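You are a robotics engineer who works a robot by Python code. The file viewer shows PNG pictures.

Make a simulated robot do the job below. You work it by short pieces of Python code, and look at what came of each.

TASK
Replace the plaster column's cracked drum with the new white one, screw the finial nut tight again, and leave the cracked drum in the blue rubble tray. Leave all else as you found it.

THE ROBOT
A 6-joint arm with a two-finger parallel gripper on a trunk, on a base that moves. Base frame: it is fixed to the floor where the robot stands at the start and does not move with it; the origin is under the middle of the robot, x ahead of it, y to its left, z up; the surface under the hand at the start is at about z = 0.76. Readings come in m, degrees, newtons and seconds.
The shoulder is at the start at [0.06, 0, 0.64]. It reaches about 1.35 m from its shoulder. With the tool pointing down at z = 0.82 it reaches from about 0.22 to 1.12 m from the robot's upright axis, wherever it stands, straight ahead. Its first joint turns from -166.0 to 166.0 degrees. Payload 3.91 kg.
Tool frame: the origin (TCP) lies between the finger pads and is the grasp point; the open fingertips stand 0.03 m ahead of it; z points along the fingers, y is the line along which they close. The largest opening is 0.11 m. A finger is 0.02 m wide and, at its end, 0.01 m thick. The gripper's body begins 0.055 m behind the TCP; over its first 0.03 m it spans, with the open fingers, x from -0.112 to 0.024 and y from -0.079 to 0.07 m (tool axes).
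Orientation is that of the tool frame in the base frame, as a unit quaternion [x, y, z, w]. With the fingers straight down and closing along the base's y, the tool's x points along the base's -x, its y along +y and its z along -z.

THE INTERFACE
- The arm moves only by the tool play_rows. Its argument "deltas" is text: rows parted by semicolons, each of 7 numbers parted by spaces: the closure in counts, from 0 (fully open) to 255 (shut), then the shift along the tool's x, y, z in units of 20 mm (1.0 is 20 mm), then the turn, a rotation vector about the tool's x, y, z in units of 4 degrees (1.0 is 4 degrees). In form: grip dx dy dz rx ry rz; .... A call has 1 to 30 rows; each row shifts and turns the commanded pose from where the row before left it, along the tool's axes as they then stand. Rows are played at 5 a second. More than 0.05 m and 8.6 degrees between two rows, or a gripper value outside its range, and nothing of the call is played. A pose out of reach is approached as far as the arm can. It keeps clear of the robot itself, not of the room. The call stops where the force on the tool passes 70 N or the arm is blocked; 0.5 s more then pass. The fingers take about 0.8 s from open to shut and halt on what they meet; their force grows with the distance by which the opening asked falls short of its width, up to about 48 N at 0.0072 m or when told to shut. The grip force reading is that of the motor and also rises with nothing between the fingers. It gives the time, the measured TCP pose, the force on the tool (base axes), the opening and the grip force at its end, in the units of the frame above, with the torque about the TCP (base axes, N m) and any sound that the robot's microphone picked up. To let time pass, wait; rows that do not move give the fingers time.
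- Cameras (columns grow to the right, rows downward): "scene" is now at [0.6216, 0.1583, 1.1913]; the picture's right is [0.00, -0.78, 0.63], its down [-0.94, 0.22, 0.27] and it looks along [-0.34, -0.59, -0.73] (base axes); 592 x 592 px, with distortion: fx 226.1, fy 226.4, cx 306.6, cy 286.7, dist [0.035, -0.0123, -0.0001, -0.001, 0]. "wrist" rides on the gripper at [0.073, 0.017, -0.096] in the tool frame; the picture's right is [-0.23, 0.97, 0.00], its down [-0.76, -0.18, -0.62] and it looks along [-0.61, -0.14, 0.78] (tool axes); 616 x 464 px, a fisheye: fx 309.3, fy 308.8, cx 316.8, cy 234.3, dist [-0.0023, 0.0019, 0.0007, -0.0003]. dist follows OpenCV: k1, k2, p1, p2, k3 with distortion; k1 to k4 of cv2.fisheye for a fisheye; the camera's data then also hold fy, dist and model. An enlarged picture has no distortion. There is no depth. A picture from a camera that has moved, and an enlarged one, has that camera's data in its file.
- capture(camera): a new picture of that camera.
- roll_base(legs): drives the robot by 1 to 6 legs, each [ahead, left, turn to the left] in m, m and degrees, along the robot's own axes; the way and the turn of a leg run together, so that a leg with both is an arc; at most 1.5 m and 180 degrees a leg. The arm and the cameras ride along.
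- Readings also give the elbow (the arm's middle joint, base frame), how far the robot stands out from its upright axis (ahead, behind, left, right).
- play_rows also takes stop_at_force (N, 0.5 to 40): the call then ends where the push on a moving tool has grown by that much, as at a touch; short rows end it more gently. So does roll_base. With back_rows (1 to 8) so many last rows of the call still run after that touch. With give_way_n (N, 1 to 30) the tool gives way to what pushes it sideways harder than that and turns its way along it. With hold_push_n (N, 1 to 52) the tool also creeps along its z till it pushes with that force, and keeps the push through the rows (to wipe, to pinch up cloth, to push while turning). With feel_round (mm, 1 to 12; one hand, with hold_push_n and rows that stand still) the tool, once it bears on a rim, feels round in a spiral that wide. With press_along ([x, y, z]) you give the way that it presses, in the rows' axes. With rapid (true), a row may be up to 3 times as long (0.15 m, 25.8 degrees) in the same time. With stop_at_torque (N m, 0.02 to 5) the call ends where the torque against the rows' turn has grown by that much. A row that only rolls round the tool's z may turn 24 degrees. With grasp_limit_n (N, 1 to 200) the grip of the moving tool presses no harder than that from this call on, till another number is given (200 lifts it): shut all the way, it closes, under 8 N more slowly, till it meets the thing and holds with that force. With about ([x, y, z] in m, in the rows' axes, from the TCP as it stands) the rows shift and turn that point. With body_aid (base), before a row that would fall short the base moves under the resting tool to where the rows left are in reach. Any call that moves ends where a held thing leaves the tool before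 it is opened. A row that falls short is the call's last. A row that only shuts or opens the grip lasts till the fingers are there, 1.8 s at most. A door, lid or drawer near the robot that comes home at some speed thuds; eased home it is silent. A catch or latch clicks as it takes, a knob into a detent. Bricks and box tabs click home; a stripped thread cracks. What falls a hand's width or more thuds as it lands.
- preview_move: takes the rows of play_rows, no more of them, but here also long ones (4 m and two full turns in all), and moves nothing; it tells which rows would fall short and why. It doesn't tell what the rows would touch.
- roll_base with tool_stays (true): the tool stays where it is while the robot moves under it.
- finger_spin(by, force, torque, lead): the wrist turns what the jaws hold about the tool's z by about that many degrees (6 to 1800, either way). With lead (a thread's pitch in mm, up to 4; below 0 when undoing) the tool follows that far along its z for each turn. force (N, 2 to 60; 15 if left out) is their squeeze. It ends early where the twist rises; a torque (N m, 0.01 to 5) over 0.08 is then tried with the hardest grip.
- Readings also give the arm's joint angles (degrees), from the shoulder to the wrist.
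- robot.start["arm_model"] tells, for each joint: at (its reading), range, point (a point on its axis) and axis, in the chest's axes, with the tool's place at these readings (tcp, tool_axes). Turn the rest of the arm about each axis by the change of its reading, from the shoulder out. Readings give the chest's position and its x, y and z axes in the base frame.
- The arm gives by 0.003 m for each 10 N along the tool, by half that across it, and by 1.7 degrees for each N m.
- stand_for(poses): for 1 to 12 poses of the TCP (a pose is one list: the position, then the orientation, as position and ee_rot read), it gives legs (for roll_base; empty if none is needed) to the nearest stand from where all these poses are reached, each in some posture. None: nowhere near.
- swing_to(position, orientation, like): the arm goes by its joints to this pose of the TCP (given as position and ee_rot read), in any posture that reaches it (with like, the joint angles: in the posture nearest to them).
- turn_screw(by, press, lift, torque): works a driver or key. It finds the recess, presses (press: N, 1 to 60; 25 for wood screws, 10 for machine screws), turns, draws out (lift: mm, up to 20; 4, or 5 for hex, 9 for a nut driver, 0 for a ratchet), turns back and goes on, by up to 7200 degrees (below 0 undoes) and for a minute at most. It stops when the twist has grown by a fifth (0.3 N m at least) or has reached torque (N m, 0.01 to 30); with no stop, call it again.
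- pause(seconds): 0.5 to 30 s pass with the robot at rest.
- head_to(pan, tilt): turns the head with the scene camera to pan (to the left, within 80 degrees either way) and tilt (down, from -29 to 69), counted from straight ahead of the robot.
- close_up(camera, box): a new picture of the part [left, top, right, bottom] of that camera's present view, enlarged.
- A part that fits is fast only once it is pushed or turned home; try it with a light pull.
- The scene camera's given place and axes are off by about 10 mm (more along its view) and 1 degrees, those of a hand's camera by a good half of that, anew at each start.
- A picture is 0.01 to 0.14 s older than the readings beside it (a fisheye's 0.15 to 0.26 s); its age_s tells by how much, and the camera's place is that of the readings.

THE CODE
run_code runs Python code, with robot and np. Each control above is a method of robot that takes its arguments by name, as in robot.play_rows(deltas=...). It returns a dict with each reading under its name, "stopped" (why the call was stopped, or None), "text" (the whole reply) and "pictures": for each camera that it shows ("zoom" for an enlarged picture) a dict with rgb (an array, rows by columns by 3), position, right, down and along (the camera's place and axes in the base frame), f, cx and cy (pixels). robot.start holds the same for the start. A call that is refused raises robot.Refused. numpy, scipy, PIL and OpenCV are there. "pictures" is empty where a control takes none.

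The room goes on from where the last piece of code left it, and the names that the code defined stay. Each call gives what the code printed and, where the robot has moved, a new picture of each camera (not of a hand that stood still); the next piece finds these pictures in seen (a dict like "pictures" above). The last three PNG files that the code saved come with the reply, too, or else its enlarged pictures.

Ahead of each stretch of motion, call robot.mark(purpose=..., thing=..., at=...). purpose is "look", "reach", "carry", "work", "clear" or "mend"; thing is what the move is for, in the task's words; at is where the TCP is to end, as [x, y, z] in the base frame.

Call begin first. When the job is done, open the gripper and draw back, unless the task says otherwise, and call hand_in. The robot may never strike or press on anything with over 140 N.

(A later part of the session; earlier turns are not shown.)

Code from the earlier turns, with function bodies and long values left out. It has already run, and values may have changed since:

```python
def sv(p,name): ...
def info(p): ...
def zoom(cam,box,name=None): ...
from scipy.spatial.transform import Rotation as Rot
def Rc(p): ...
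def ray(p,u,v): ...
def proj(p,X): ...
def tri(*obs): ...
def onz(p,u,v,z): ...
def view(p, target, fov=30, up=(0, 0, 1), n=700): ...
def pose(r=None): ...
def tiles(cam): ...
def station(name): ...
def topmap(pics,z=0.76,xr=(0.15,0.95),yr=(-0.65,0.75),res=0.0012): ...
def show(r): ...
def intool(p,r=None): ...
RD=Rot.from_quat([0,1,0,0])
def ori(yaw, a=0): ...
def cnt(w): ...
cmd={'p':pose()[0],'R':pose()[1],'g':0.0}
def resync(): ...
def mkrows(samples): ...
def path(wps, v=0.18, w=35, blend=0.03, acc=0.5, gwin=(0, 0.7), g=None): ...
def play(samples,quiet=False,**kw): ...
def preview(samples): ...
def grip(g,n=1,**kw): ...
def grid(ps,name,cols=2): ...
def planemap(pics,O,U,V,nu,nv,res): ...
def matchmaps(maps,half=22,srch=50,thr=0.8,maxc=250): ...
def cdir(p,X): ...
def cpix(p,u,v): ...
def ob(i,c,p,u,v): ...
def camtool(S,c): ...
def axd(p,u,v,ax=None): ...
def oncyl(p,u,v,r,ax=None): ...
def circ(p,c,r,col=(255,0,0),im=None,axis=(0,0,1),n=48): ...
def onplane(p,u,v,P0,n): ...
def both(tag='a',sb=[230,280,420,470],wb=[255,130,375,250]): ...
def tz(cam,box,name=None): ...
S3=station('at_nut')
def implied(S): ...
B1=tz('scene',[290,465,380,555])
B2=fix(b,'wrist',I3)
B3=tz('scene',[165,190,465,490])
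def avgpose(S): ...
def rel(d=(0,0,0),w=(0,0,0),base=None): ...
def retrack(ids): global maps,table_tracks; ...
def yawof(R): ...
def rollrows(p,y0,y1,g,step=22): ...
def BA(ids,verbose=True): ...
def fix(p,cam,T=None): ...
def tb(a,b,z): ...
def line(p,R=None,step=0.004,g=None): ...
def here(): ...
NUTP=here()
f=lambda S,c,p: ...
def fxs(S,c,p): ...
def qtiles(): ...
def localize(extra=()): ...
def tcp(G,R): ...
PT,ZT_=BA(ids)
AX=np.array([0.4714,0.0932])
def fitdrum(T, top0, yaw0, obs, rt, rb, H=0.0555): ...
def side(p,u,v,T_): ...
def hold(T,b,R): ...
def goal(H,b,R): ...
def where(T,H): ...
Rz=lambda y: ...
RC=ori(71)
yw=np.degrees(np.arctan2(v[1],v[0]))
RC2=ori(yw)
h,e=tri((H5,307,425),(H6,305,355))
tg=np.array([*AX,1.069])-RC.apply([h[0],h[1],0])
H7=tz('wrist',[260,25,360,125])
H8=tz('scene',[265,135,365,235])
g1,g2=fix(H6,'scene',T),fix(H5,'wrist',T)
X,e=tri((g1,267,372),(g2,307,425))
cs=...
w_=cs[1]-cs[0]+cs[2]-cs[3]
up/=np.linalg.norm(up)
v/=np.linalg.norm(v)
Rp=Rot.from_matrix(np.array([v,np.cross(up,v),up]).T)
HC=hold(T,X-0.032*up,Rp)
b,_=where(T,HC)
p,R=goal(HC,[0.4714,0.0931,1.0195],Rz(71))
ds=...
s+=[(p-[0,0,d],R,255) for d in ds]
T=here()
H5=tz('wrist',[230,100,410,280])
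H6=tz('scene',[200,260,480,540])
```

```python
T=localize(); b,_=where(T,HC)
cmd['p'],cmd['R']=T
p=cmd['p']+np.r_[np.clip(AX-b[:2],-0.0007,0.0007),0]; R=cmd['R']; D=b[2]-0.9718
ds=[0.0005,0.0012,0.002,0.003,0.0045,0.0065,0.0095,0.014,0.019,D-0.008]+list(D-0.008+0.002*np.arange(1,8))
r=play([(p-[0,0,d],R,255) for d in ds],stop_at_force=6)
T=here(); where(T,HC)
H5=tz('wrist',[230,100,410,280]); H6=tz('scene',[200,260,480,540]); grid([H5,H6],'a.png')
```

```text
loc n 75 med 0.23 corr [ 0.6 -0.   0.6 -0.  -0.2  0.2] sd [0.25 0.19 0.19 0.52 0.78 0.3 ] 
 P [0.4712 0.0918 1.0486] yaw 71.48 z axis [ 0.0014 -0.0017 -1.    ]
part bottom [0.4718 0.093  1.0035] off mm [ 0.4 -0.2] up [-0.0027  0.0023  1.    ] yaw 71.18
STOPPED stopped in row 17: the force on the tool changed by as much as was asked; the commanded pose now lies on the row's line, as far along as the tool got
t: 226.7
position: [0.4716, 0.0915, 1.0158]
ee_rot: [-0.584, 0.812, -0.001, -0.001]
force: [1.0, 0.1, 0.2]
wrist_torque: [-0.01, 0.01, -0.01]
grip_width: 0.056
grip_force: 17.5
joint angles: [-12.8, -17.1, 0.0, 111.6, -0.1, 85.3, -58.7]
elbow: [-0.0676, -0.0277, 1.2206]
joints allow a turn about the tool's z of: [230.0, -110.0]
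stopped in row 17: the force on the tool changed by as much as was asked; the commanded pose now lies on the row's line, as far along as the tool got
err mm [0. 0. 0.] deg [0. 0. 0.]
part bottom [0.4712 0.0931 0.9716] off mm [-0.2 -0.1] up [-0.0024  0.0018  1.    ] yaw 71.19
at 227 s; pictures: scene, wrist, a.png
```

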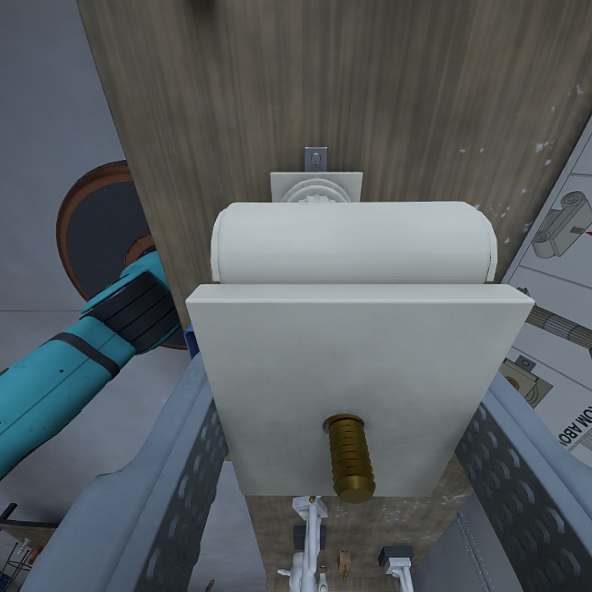

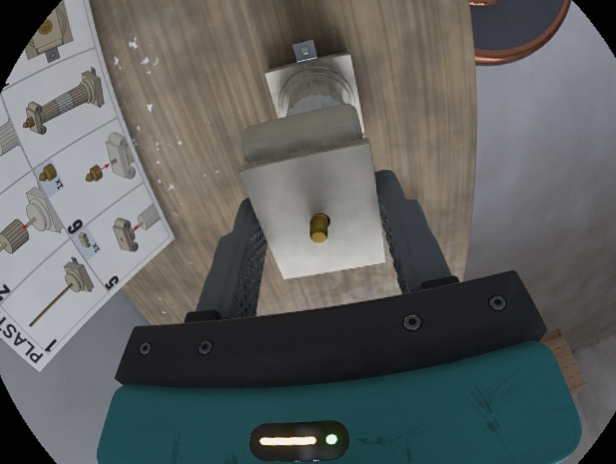

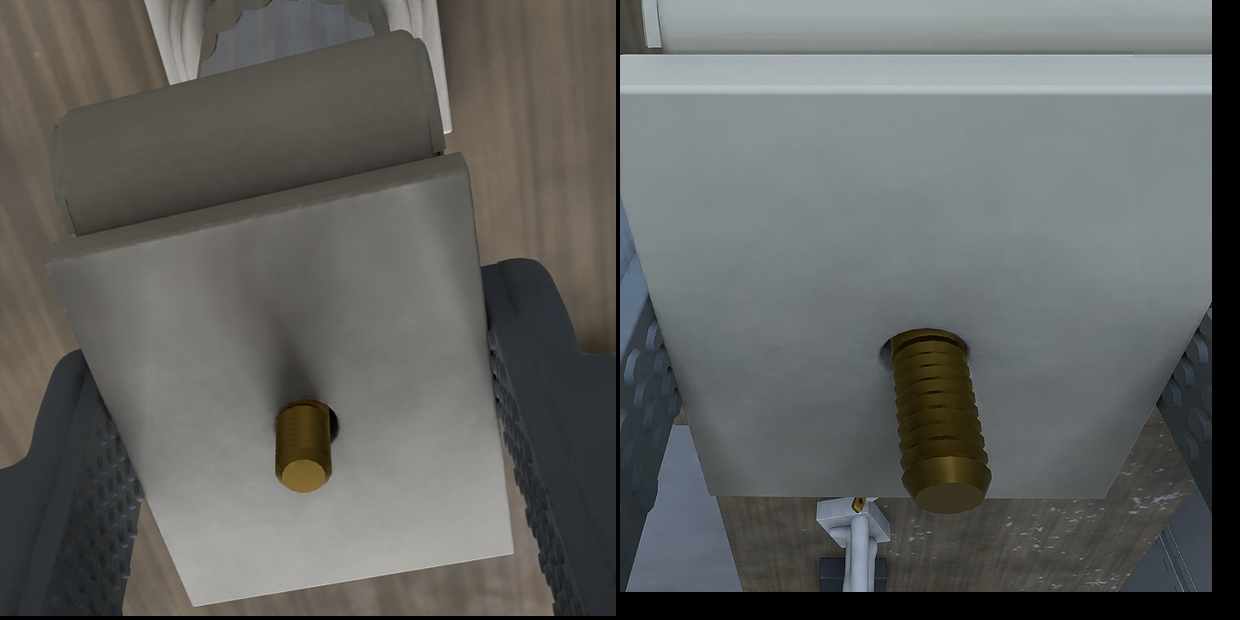

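```python
print('rod top',tri((H5,304,476),(H6,329,498)),'hole',tri((H5,307,425),(H6,304,355)))
cmd['p'],cmd['R']=T
robot.mark(purpose='clear',thing='capital',at=list(cmd['p']))
grip(cnt(0.074),quiet=True)
RU=ori(70.4); tg=NUTP[0]+[0,0,0.04]
robot.mark(purpose='reach',thing='finial nut',at=list(NUTP[0]))
s=path([(cmd['p']+[0,0,0.052],cmd['R'],0.08),(tb(0.33,0.41,1.05),RU),(tg+[0,0,0.05],RU),(tg,RU,0.08)],g=cnt(0.045),gwin=(0.4,0.8)); preview(s)
r=play(s+[s[-1]])
V1=tz('wrist',[265,120,375,230]); V2=tz('scene',[255,240,405,390]); grid([V1,V2],'a.png')
```

```text
rod top (array([-0.0012, -0.0006,  0.001 ]), [0.0, 0.0]) hole (array([-0.0014, -0.    ,  0.0131]), [0.0, 0.0])
err mm [ 0.6 -0.7 -0.9] deg [-0.1   0.09 -0.04]
19 rows; every row is in reach
t: 231.4
position: [0.4433, 0.3041, 0.831]
ee_rot: [-0.575, 0.818, 0.001, -0.001]
force: [-0.1, 0.5, 0.1]
wrist_torque: [-0.01, -0.02, 0.03]
grip_width: 0.046
grip_force: 0.1
joint angles: [-38.4, -6.9, 0.0, 122.7, 0.1, 64.2, -31.8]
elbow: [0.0366, -0.0158, 1.2346]
joints allow a turn about the tool's z of: [200.0, -140.0]
err mm [-0.2  0.9  0.1] deg [ 0.03  0.16 -0.19]
at 231 s; pictures: scene, wrist, a.png
```

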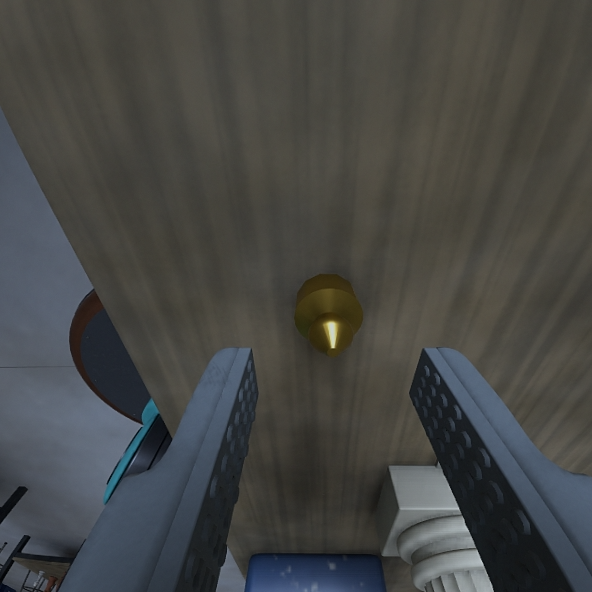

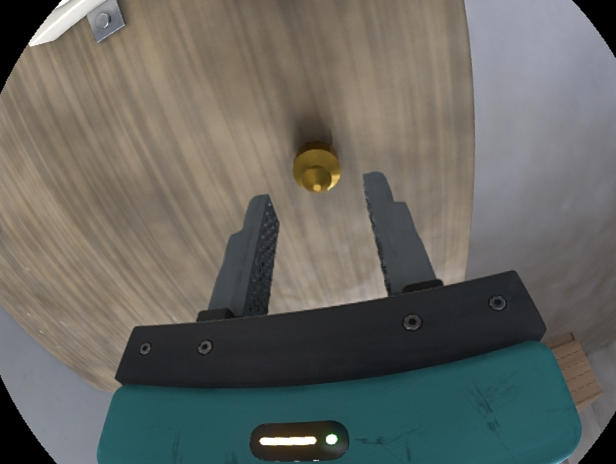

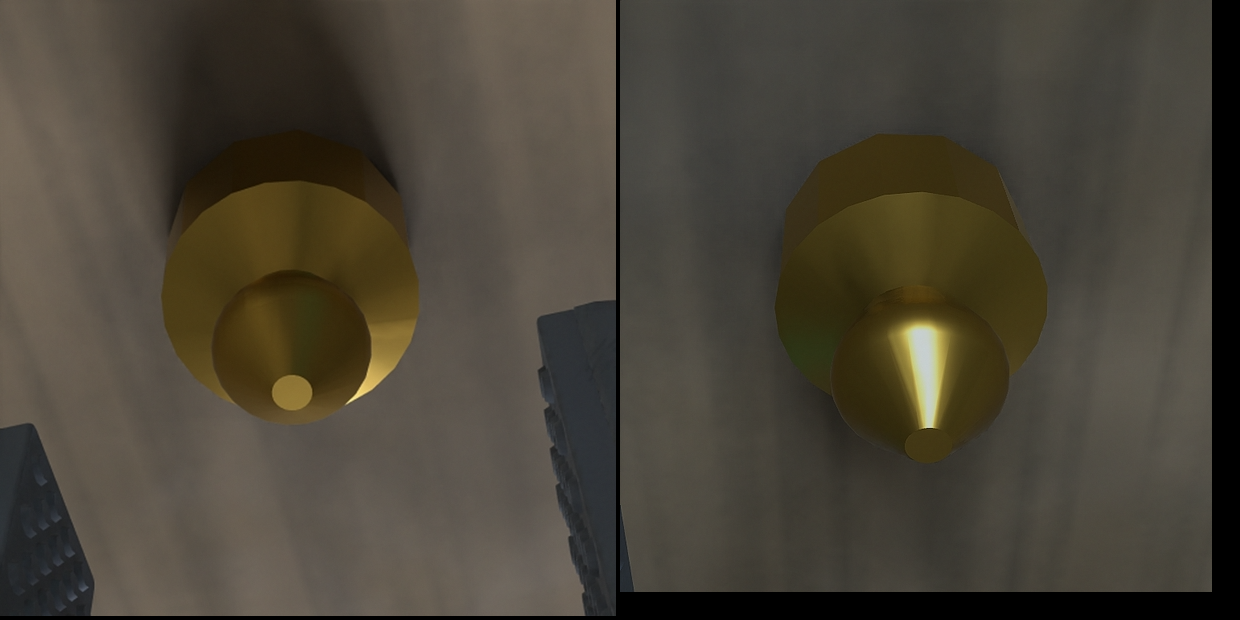

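```python
T=here(); X,e=tri((fix(V1,'wrist',T),292,393),(fix(V2,'scene',T),309,445)); print(X,e)
cmd['p'],cmd['R']=T
s=path([(X+[0,0,0.0003],RU,0.04)],g=cnt(0.038)); r=play(s+[s[-1]])
V1=tz('wrist',[265,150,375,260]); V2=tz('scene',[275,400,425,550]); grid([V1,V2],'a.png')
```

```text
[0.4428 0.302  0.7919] [0.0001, 0.0001]
t: 233.3
position: [0.4448, 0.3024, 0.7912]
ee_rot: [-0.576, 0.818, 0.001, -0.002]
force: [0.0, 0.0, -0.2]
wrist_torque: [0.01, -0.01, -0.01]
grip_width: 0.0372
grip_force: 0.1
joint angles: [-38.3, -5.2, 0.0, 125.5, 0.0, 59.9, -32.0]
elbow: [0.0544, -0.0028, 1.2335]
joints allow a turn about the tool's z of: [200.0, -140.0]
err mm [ 2.   0.4 -1. ] deg [-0.04  0.25 -0.1 ]
at 233 s; pictures: scene, wrist, a.png
```

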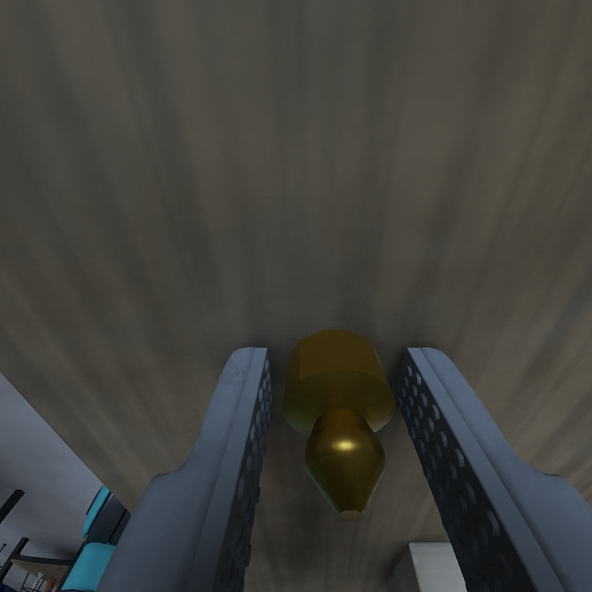

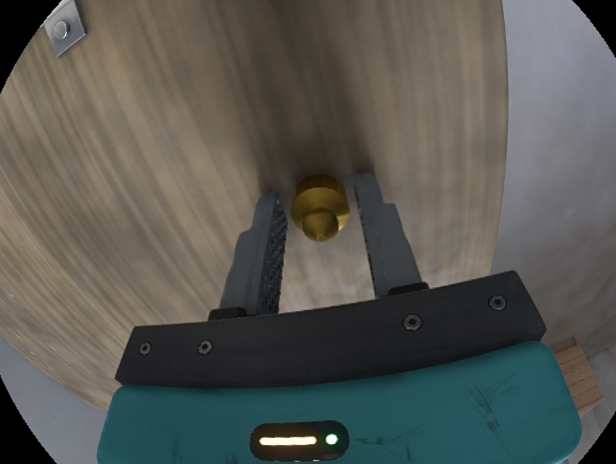

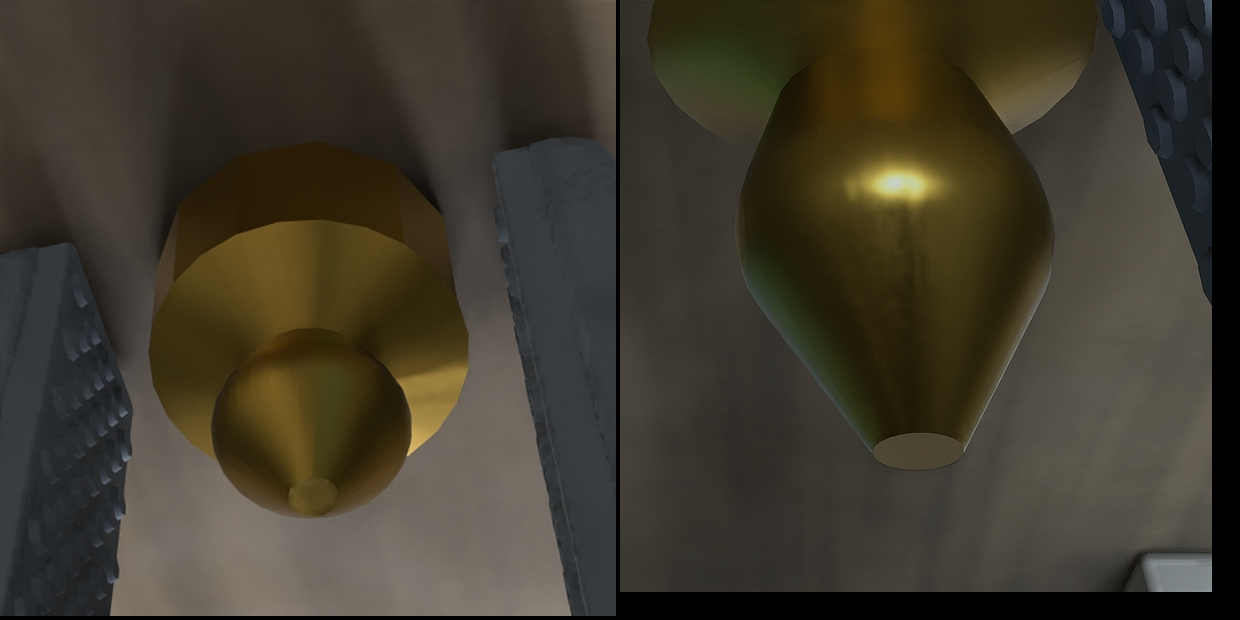

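```python
h,e=tri((V1,313,497),(V2,299,451)); print(h,e)
cmd['p'],cmd['R']=here(); p,R=rel((h[0],h[1],0))
r=play([(p,R,cnt(0.032)),(p,R,255)],grasp_limit_n=30)
assert 0.025<r['grip_width']<0.029
tg=np.array([*AX,1.057])
robot.mark(purpose='carry',thing='finial nut',at=[*AX,1.043])
s=path([(cmd['p']+[0,0,0.03],RU,0.07),(tb(0.335,0.40,1.08),RU),(tg+[0,0,0.025],RU),(tg,RU,0.04)]); preview(s)
r=play(s+[s[-1]]*2)
V1=tz('wrist',[265,150,375,260]); V2=tz('scene',[275,400,425,550]); V3=tz('wrist',[230,100,410,280]); V4=tz('scene',[210,200,460,450]); grid([V1,V2,V3,V4],'a.png')
T=localize()
```

```text
[ 0.      0.0005 -0.0011] [0.0, 0.0]
t: 234.2
position: [0.4447, 0.302, 0.7913]
ee_rot: [-0.575, 0.818, 0.003, -0.001]
force: [0.7, 0.3, -0.5]
wrist_torque: [-0.01, 0.0, 0.01]
grip_width: 0.0269
grip_force: 26.6
joint angles: [-38.2, -5.4, 0.0, 125.6, 0.3, 59.6, -32.3]
elbow: [0.0551, -0.006, 1.2341]
joints allow a turn about the tool's z of: [200.0, -140.0]
err mm [ 1.4 -0.8 -0.3] deg [ 0.32  0.04 -0.04]
20 rows; every row is in reach
t: 238.7
position: [0.4702, 0.0938, 1.0566]
ee_rot: [-0.579, 0.815, 0.0, 0.0]
force: [0.6, -0.9, -1.7]
mean force: [0.25, 0.09, -0.88]
wrist_torque: [0.01, -0.01, -0.01]
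grip_width: 0.0269
grip_force: 26.5
joint angles: [-12.6, -17.0, 0.0, 107.4, 0.0, 89.3, -58.1]
elbow: [-0.0647, -0.0293, 1.2196]
joints allow a turn about the tool's z of: [230.0, -110.0]
err mm [-1.2  0.6 -0.4] deg [ 0.   -0.    0.38]
loc n 103 med 0.25 corr [ 0.2 -0.2 -0.2 -0.3 -1.5  0.3] sd [0.23 0.16 0.11 0.42 0.65 0.23] 
 P [0.4708 0.0917 1.0563] yaw 70.75 z axis [ 0.0042  0.0001 -1.    ]
at 239 s; pictures: scene, wrist, a.png
```

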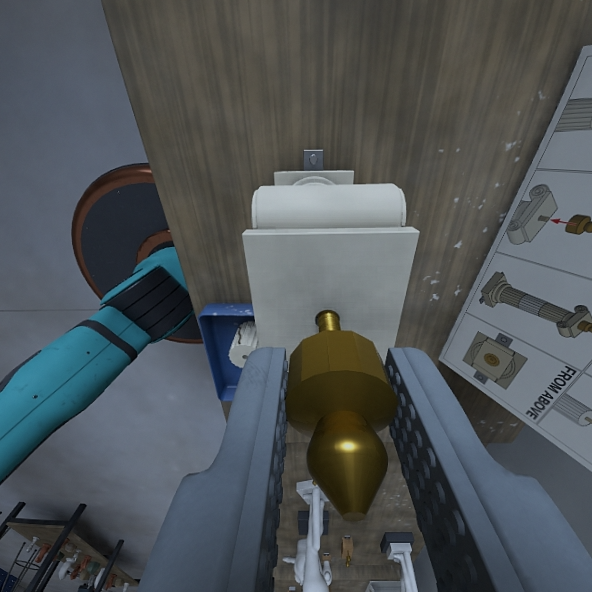

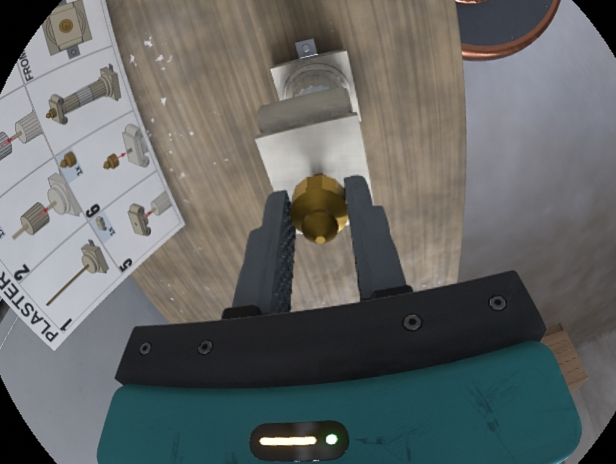

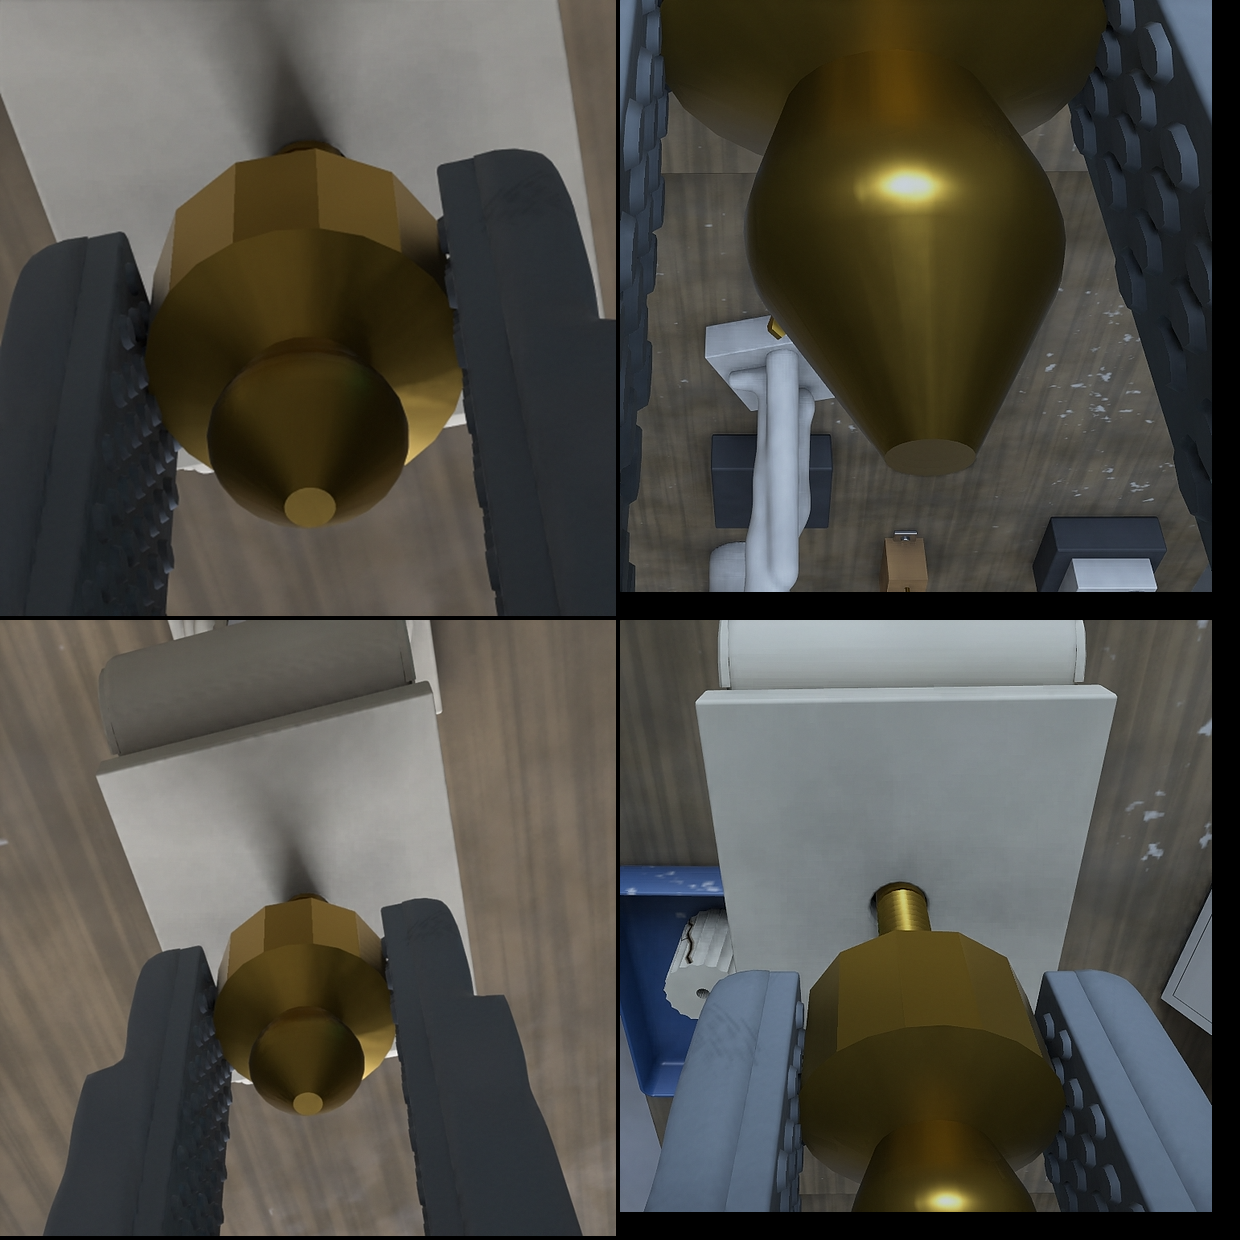

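```python
h,e=tri((V1,310,507),(V2,311,457)); print(h,e)
HU=(np.array([h[0],h[1],h[2]+0.0328]),RD.inv()); b,_=where(T,HU)
print('rod lateral',side(V4,284,300,T),'rod foot',onz(fix(V4,'scene',T),282,262,1.0042),onz(fix(V1,'wrist',T),310,140,1.0042))
cmd['p'],cmd['R']=T
p,R=goal(HU,[0.4714,0.0931,1.0195],Rz(70.7))
s=line(p,R,step=0.002)+[(p-[0,0,0.001*k],R,255) for k in range(1,15)]
r=play(s,stop_at_force=3)
T=localize(); where(T,HU)
V3=tz('wrist',[230,100,410,280]); V4=tz('scene',[210,240,490,520]); grid([V3,V4],'a.png')
```

```text
[-0.0006  0.0001 -0.0015] [0.0, 0.0]
part bottom [0.471  0.0923 1.025 ] off mm [-0.4 -0.9] up [-0.0042 -0.0001  1.    ] yaw 70.75
rod lateral -0.0 rod foot [0.4729 0.0984 1.0042] [0.4683 0.0894 1.0042]
STOPPED stopped in row 15: the force on the tool changed by as much as was asked; the commanded pose now lies on the row's line, as far along as the tool got
t: 242.3
position: [0.4711, 0.0929, 1.041]
ee_rot: [-0.579, 0.815, 0.0, 0.0]
force: [-0.1, 0.4, -2.6]
wrist_torque: [0.0, 0.06, 0.01]
grip_width: 0.0269
grip_force: 26.4
joint angles: [-12.7, -17.0, 0.0, 109.1, 0.0, 87.8, -58.0]
elbow: [-0.0647, -0.0293, 1.2196]
joints allow a turn about the tool's z of: [230.0, -110.0]
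stopped in row 15: the force on the tool changed by as much as was asked; the commanded pose now lies on the row's line, as far along as the tool got
err mm [0. 0. 0.] deg [0. 0. 0.]
loc n 95 med 0.16 corr [ 0.1 -0.1 -0.5 -0.4 -0.6 -0.1] sd [0.2  0.15 0.11 0.41 0.59 0.23] 
 P [0.4711 0.0927 1.0403] yaw 70.75 z axis [ 0.0022  0.0003 -1.    ]
part bottom [0.4713 0.0933 1.009 ] off mm [-0.1  0.1] up [-0.0022 -0.0003  1.    ] yaw 70.75
at 242 s; pictures: scene, wrist, a.png
```

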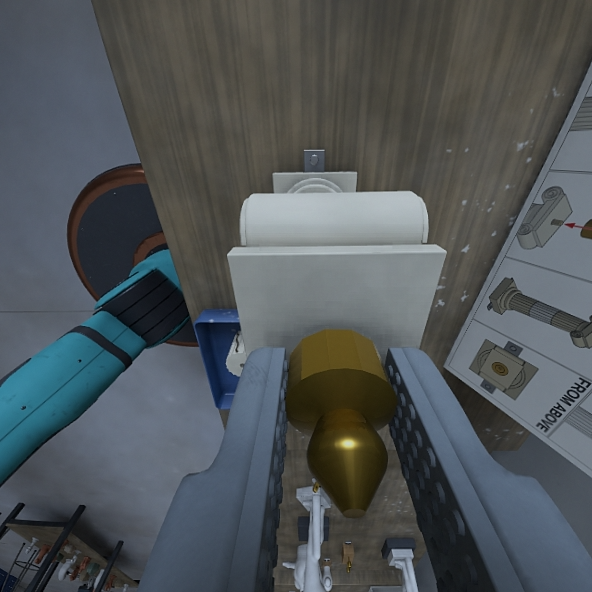

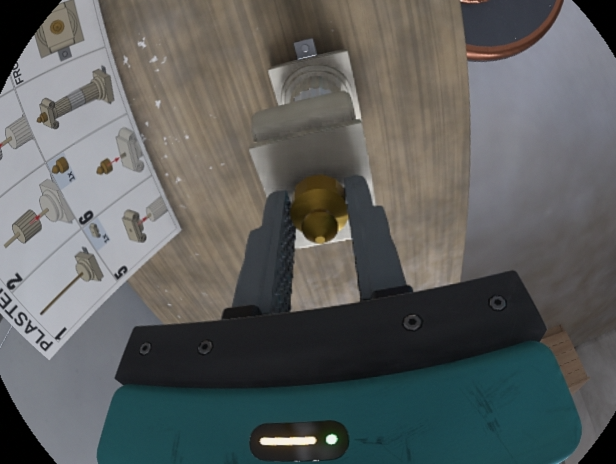

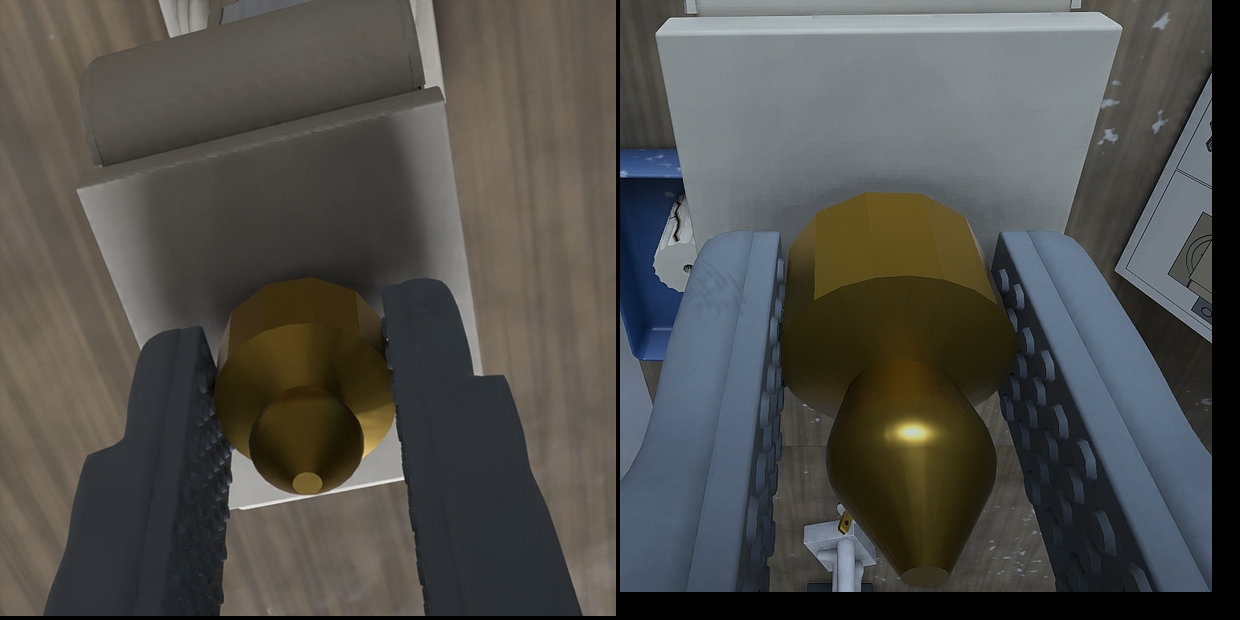

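```python
print('tip',tri((fix(V3,'wrist',T),307,483),(fix(V4,'scene',T),305,577)))
robot.mark(purpose='work',thing='finial nut',at=[*AX,1.037])
r=show(robot.finger_spin(by=900,force=20,torque=0.2,lead=1.0))
T=localize()
V3=tz('wrist',[230,100,410,280]); V4=tz('scene',[190,260,470,540]); grid([V3,V4],'a.png')
```

```text
tip (array([0.4714, 0.0934, 1.0415]), [0.0001, 0.0001])
t: 277.2
position: [0.4717, 0.0948, 1.037]
ee_rot: [0.817, 0.577, 0.003, 0.004]
force: [0.2, 0.8, 0.2]
mean force: [-0.19, -1.2, 0.19]
wrist_torque: [-0.03, 0.02, 0.02]
grip_width: 0.0424
grip_force: 0.0
joint angles: [-13.0, -17.1, 0.0, 109.5, -0.2, 87.0, 122.6]
elbow: [-0.0656, -0.0296, 1.2187]
fingers rolled: 900.0
strokes: 6
loc n 102 med 0.19 corr [-0.2 -0.7 -0.4  0.8 -0.4  0.4] sd [0.19 0.13 0.11 0.37 0.59 0.21] 
 P [0.4714 0.0938 1.0371] yaw -109.52 z axis [ 0.0097 -0.0019 -1.    ]
at 277 s; pictures: scene, wrist, a.png
```

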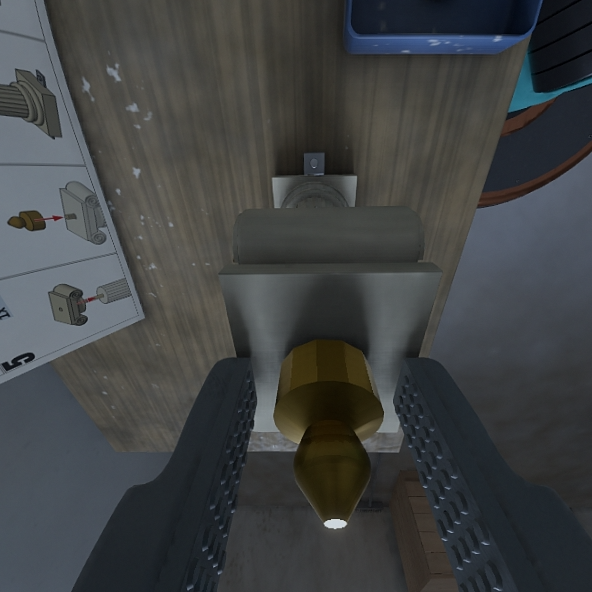

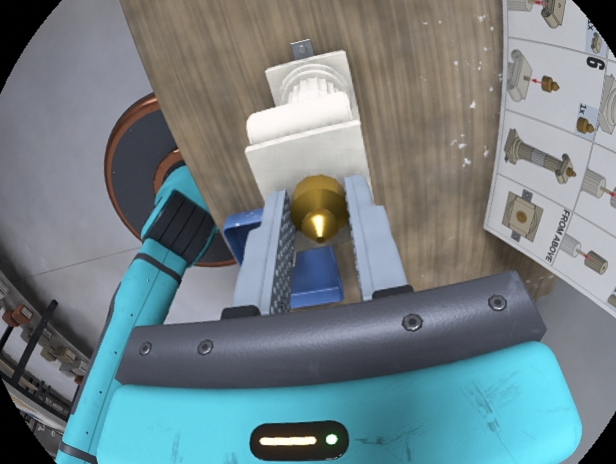

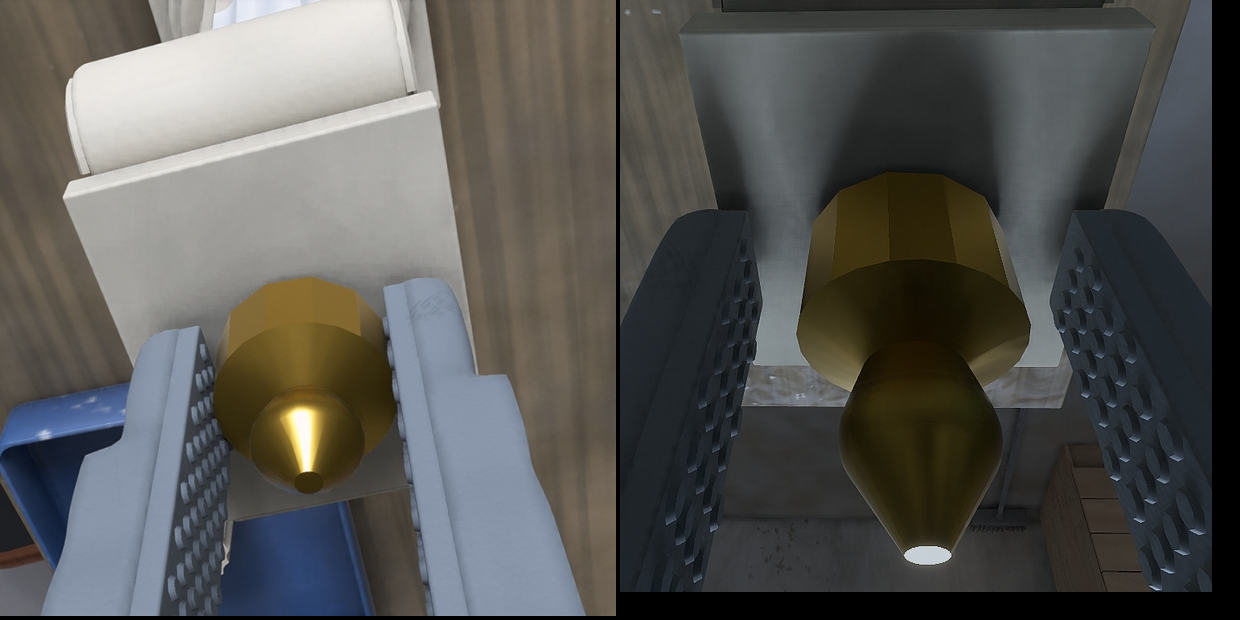

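```python
X,e=tri((fix(V3,'wrist',T),308,482),(fix(V4,'scene',T),307,555)); print('tip',X,e)
assert X[2]<1.040
cmd['p'],cmd['R']=T; cmd['g']=cnt(0.0424); y0=yawof(T[1]); p=np.array([*AX,1.0373])
play([(p,ori(y0+6),cmd['g'])]+rollrows(p,y0+6,70.5,cmd['g']))
r=show(robot.finger_spin(by=1080,force=20,torque=0.2,lead=0.6))
T=localize()
V3=tz('wrist',[230,100,410,280]); V4=tz('scene',[190,260,470,540]); grid([V3,V4],'a.png')
```

```text
tip [0.4716 0.0932 1.0384] [0.0, 0.0]
t: 279.8
position: [0.4722, 0.0933, 1.0373]
ee_rot: [-0.58, 0.815, 0.001, 0.0]
force: [0.6, 0.4, 0.1]
wrist_torque: [0.0, -0.01, -0.01]
grip_width: 0.0424
grip_force: 0.2
joint angles: [-12.7, -16.8, 0.0, 109.2, 0.2, 87.6, -58.2]
elbow: [-0.0624, -0.0317, 1.2175]
joints allow a turn about the tool's z of: [230.0, -110.0]
err mm [0.8 0.1 0. ] deg [0.09 0.07 0.38]
t: 322.6
position: [0.4716, 0.0931, 1.035]
ee_rot: [0.781, -0.625, -0.002, 0.001]
force: [-0.4, 0.4, -0.8]
mean force: [-0.17, -0.1, 0.25]
wrist_torque: [-0.02, -0.01, 0.03]
grip_width: 0.0425
grip_force: 0.0
joint angles: [-12.8, -16.9, 0.0, 109.5, 0.1, 87.5, -89.9]
elbow: [-0.0653, -0.0265, 1.218]
fingers rolled: 647.0
strokes: 8
stopped: the twist at the wrist rose to the torque asked for
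loc n 101 med 0.32 corr [ 0.6  0.2 -0.2 -0.1 -0.6 -1.6] sd [0.2  0.12 0.1  0.34 0.58 0.22] 
 P [0.4718 0.0935 1.0352] yaw 102.56 z axis [-0.0039  0.0017 -1.    ]
at 323 s; pictures: scene, wrist, a.png
```

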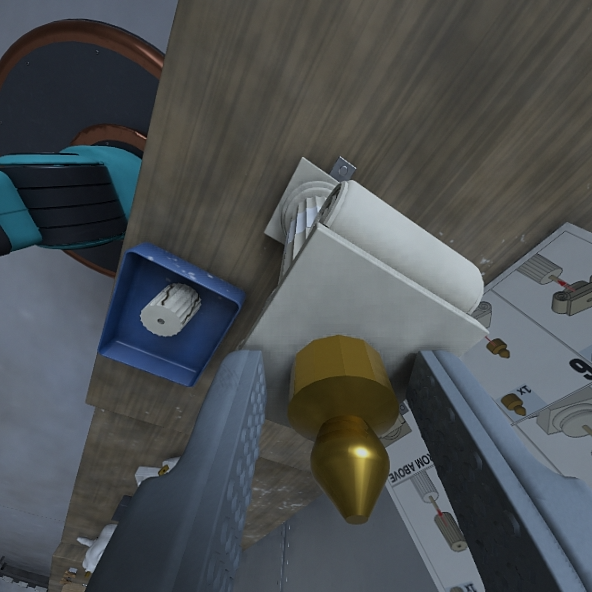

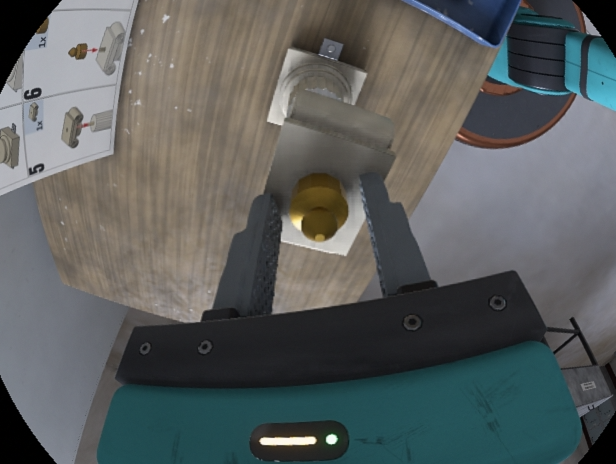

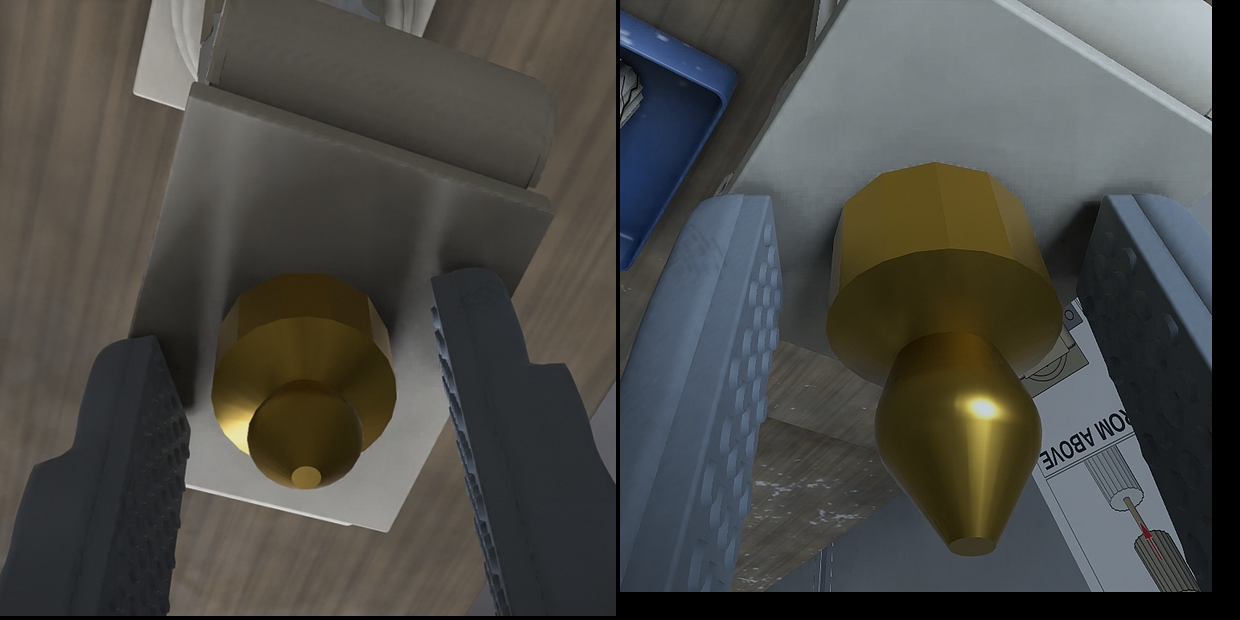

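```python
g1,g2=fix(V4,'scene',T),fix(V3,'wrist',T); sc=fix(seen['scene'],'scene',T)
X,e=tri((g2,306,477),(g1,351,546)); print('tip now',X,e,'start',tri((f(S3,'scene',B1),316,363),(f(S3,'wrist',B2),323,559)))
c=tri((g2,388,531),(sc,317,228)); print('corner -+',c,PT['ab-+'])
z=c[0][2]; c1,c2=onz(g2,189,96,z),onz(g2,555,212,z); print(c1,PT['ab+-'],c2,PT['ab--'],'heading',np.degrees(np.arctan2(*(c1-c2)[1::-1])))
def va(p,vs,z):
    d=[onz(p,u,v,z)[:2]-AX for u,v in vs]; return [round(np.linalg.norm(x),4) for x in d],np.degrees(np.angle(np.mean([np.exp(12j*np.arctan2(x[1],x[0])) for x in d])))/12
print('now',va(g1,[(262,172),(316,162),(368,173)],z),va(g2,[(281,273),(323,274),(247,290),(355,291)],z))
print('start',va(f(S3,'scene',B3),[(258,311),(297,292),(346,292),(386,310)],1.0041),va(f(S3,'wrist',B2),[(252,253),(325,237),(397,256)],1.0041))
W1=zoom('scene',[280,315,400,435]); W2=zoom('wrist',[280,160,360,240]); grid([W1,W2],'a.png')
```

```text
tip now [0.4717 0.093  1.0364] [0.0001, 0.0001] start (array([0.4717, 0.0932, 1.037 ]), [0.0, 0.0])
corner -+ (array([0.4558, 0.1341, 1.0032]), [0.0, 0.0]) [0.45636505 0.13391436 1.00399462]
[0.4871 0.0527 1.0032] [0.48706823 0.05283226 1.00423188] [0.4342 0.0703 1.0032] [0.43467263 0.07029427 1.00411637] heading -18.402449802293294
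now ([np.float64(0.0135), np.float64(0.0135), np.float64(0.0137)], np.float64(11.611233397623979)) ([np.float64(0.014), np.float64(0.0136), np.float64(0.014), np.float64(0.013)], np.float64(-13.690056733008667))
start ([np.float64(0.0133), np.float64(0.0138), np.float64(0.0139), np.float64(0.0139)], np.float64(10.693098050843583)) ([np.float64(0.0135), np.float64(0.0136), np.float64(0.014)], np.float64(9.905408175912696))
at 323 s; pictures: a.png
```

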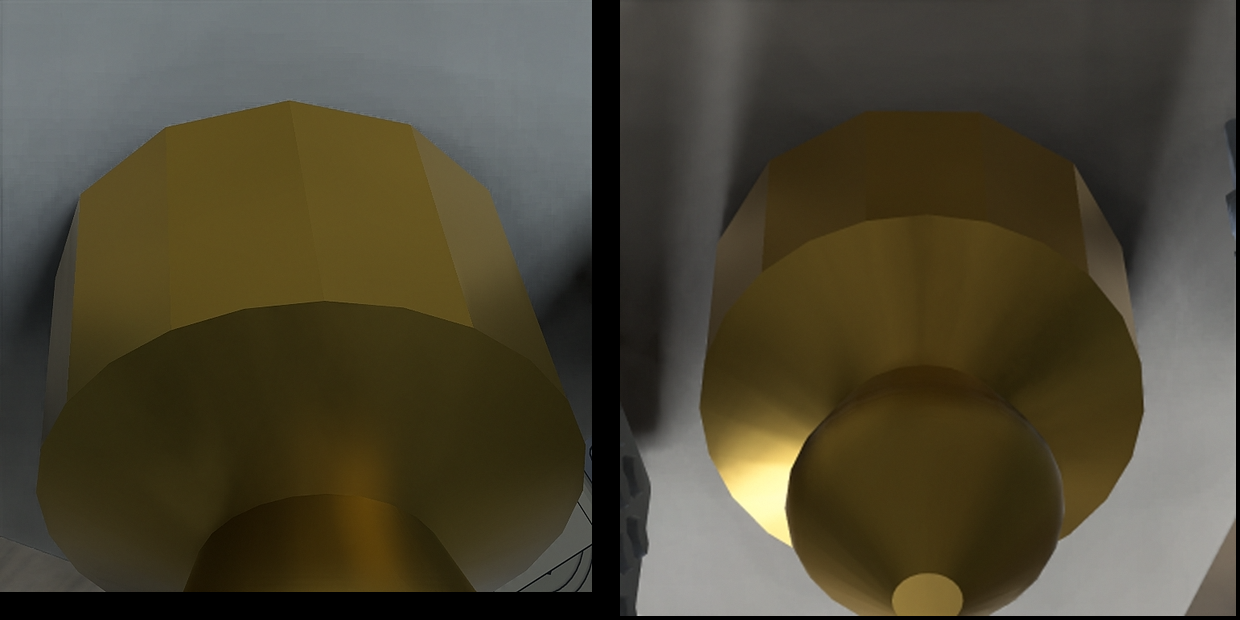

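```python
cmd['p'],cmd['R']=T; cmd['g']=cnt(0.0425)
tg=np.array([0.45,0.25,1.13])
robot.mark(purpose='clear',thing='finial nut',at=list(tg))
s=path([(cmd['p']+[0,0,0.065],cmd['R'],0.08),(tg,cmd['R'],0.15)],g=0,gwin=(0.1,0.7)); preview(s)
r=play(s)
sc=fix(robot.capture(camera='scene')['pictures']['scene'],'scene')
def zb(X,half):
    u,v=proj(sc,X)[0]; u=np.clip(u,half,592-half); v=np.clip(v,half,592-half); return zoom('scene',[int(u-half),int(v-half),int(u+half),int(v+half)])['rgb'][::-1,::-1]
grid([zb([*AX,0.92],95),zb(tb(0.31,0,0.78),65)],'a.png')
```

```text
12 rows; every row is in reach
t: 325.6
position: [0.4483, 0.2519, 1.1311]
ee_rot: [0.781, -0.624, -0.002, 0.002]
force: [-0.7, 0.5, -0.2]
wrist_torque: [-0.02, 0.01, 0.03]
grip_width: 0.1099
grip_force: 0.1
joint angles: [-33.0, -11.9, 0.0, 95.4, 0.0, 96.7, -69.7]
elbow: [-0.0038, -0.0433, 1.23]
joints allow a turn about the tool's z of: [240.0, -100.0]
err mm [-1.7  1.9  1.1] deg [-0.13  0.1   0.2 ]
at 326 s; pictures: scene, wrist, a.png
```

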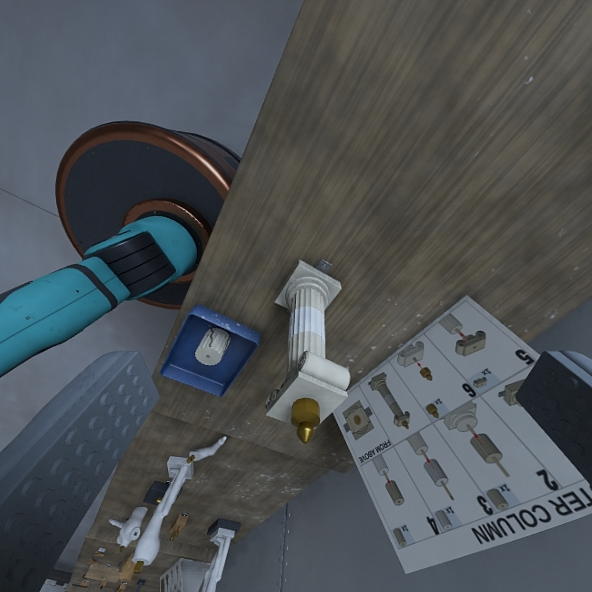

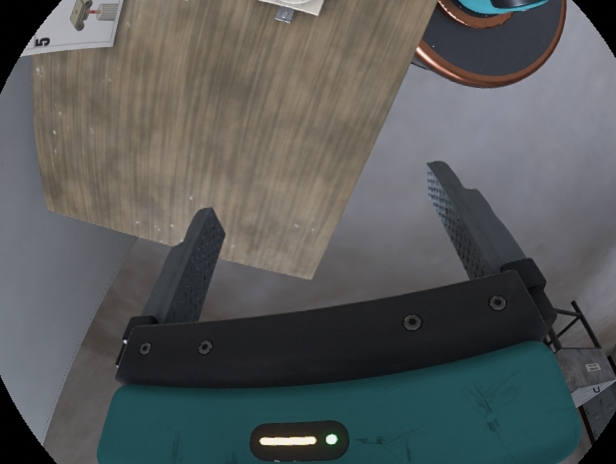

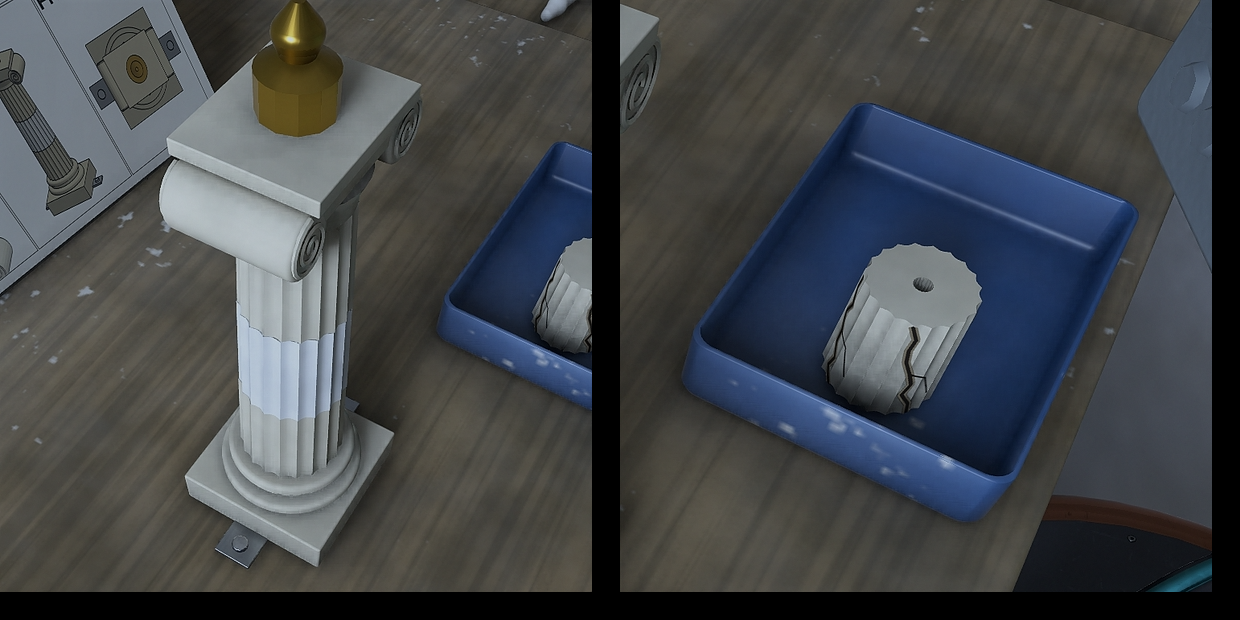

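Request:
hand_in()

```text
Handed in.
```

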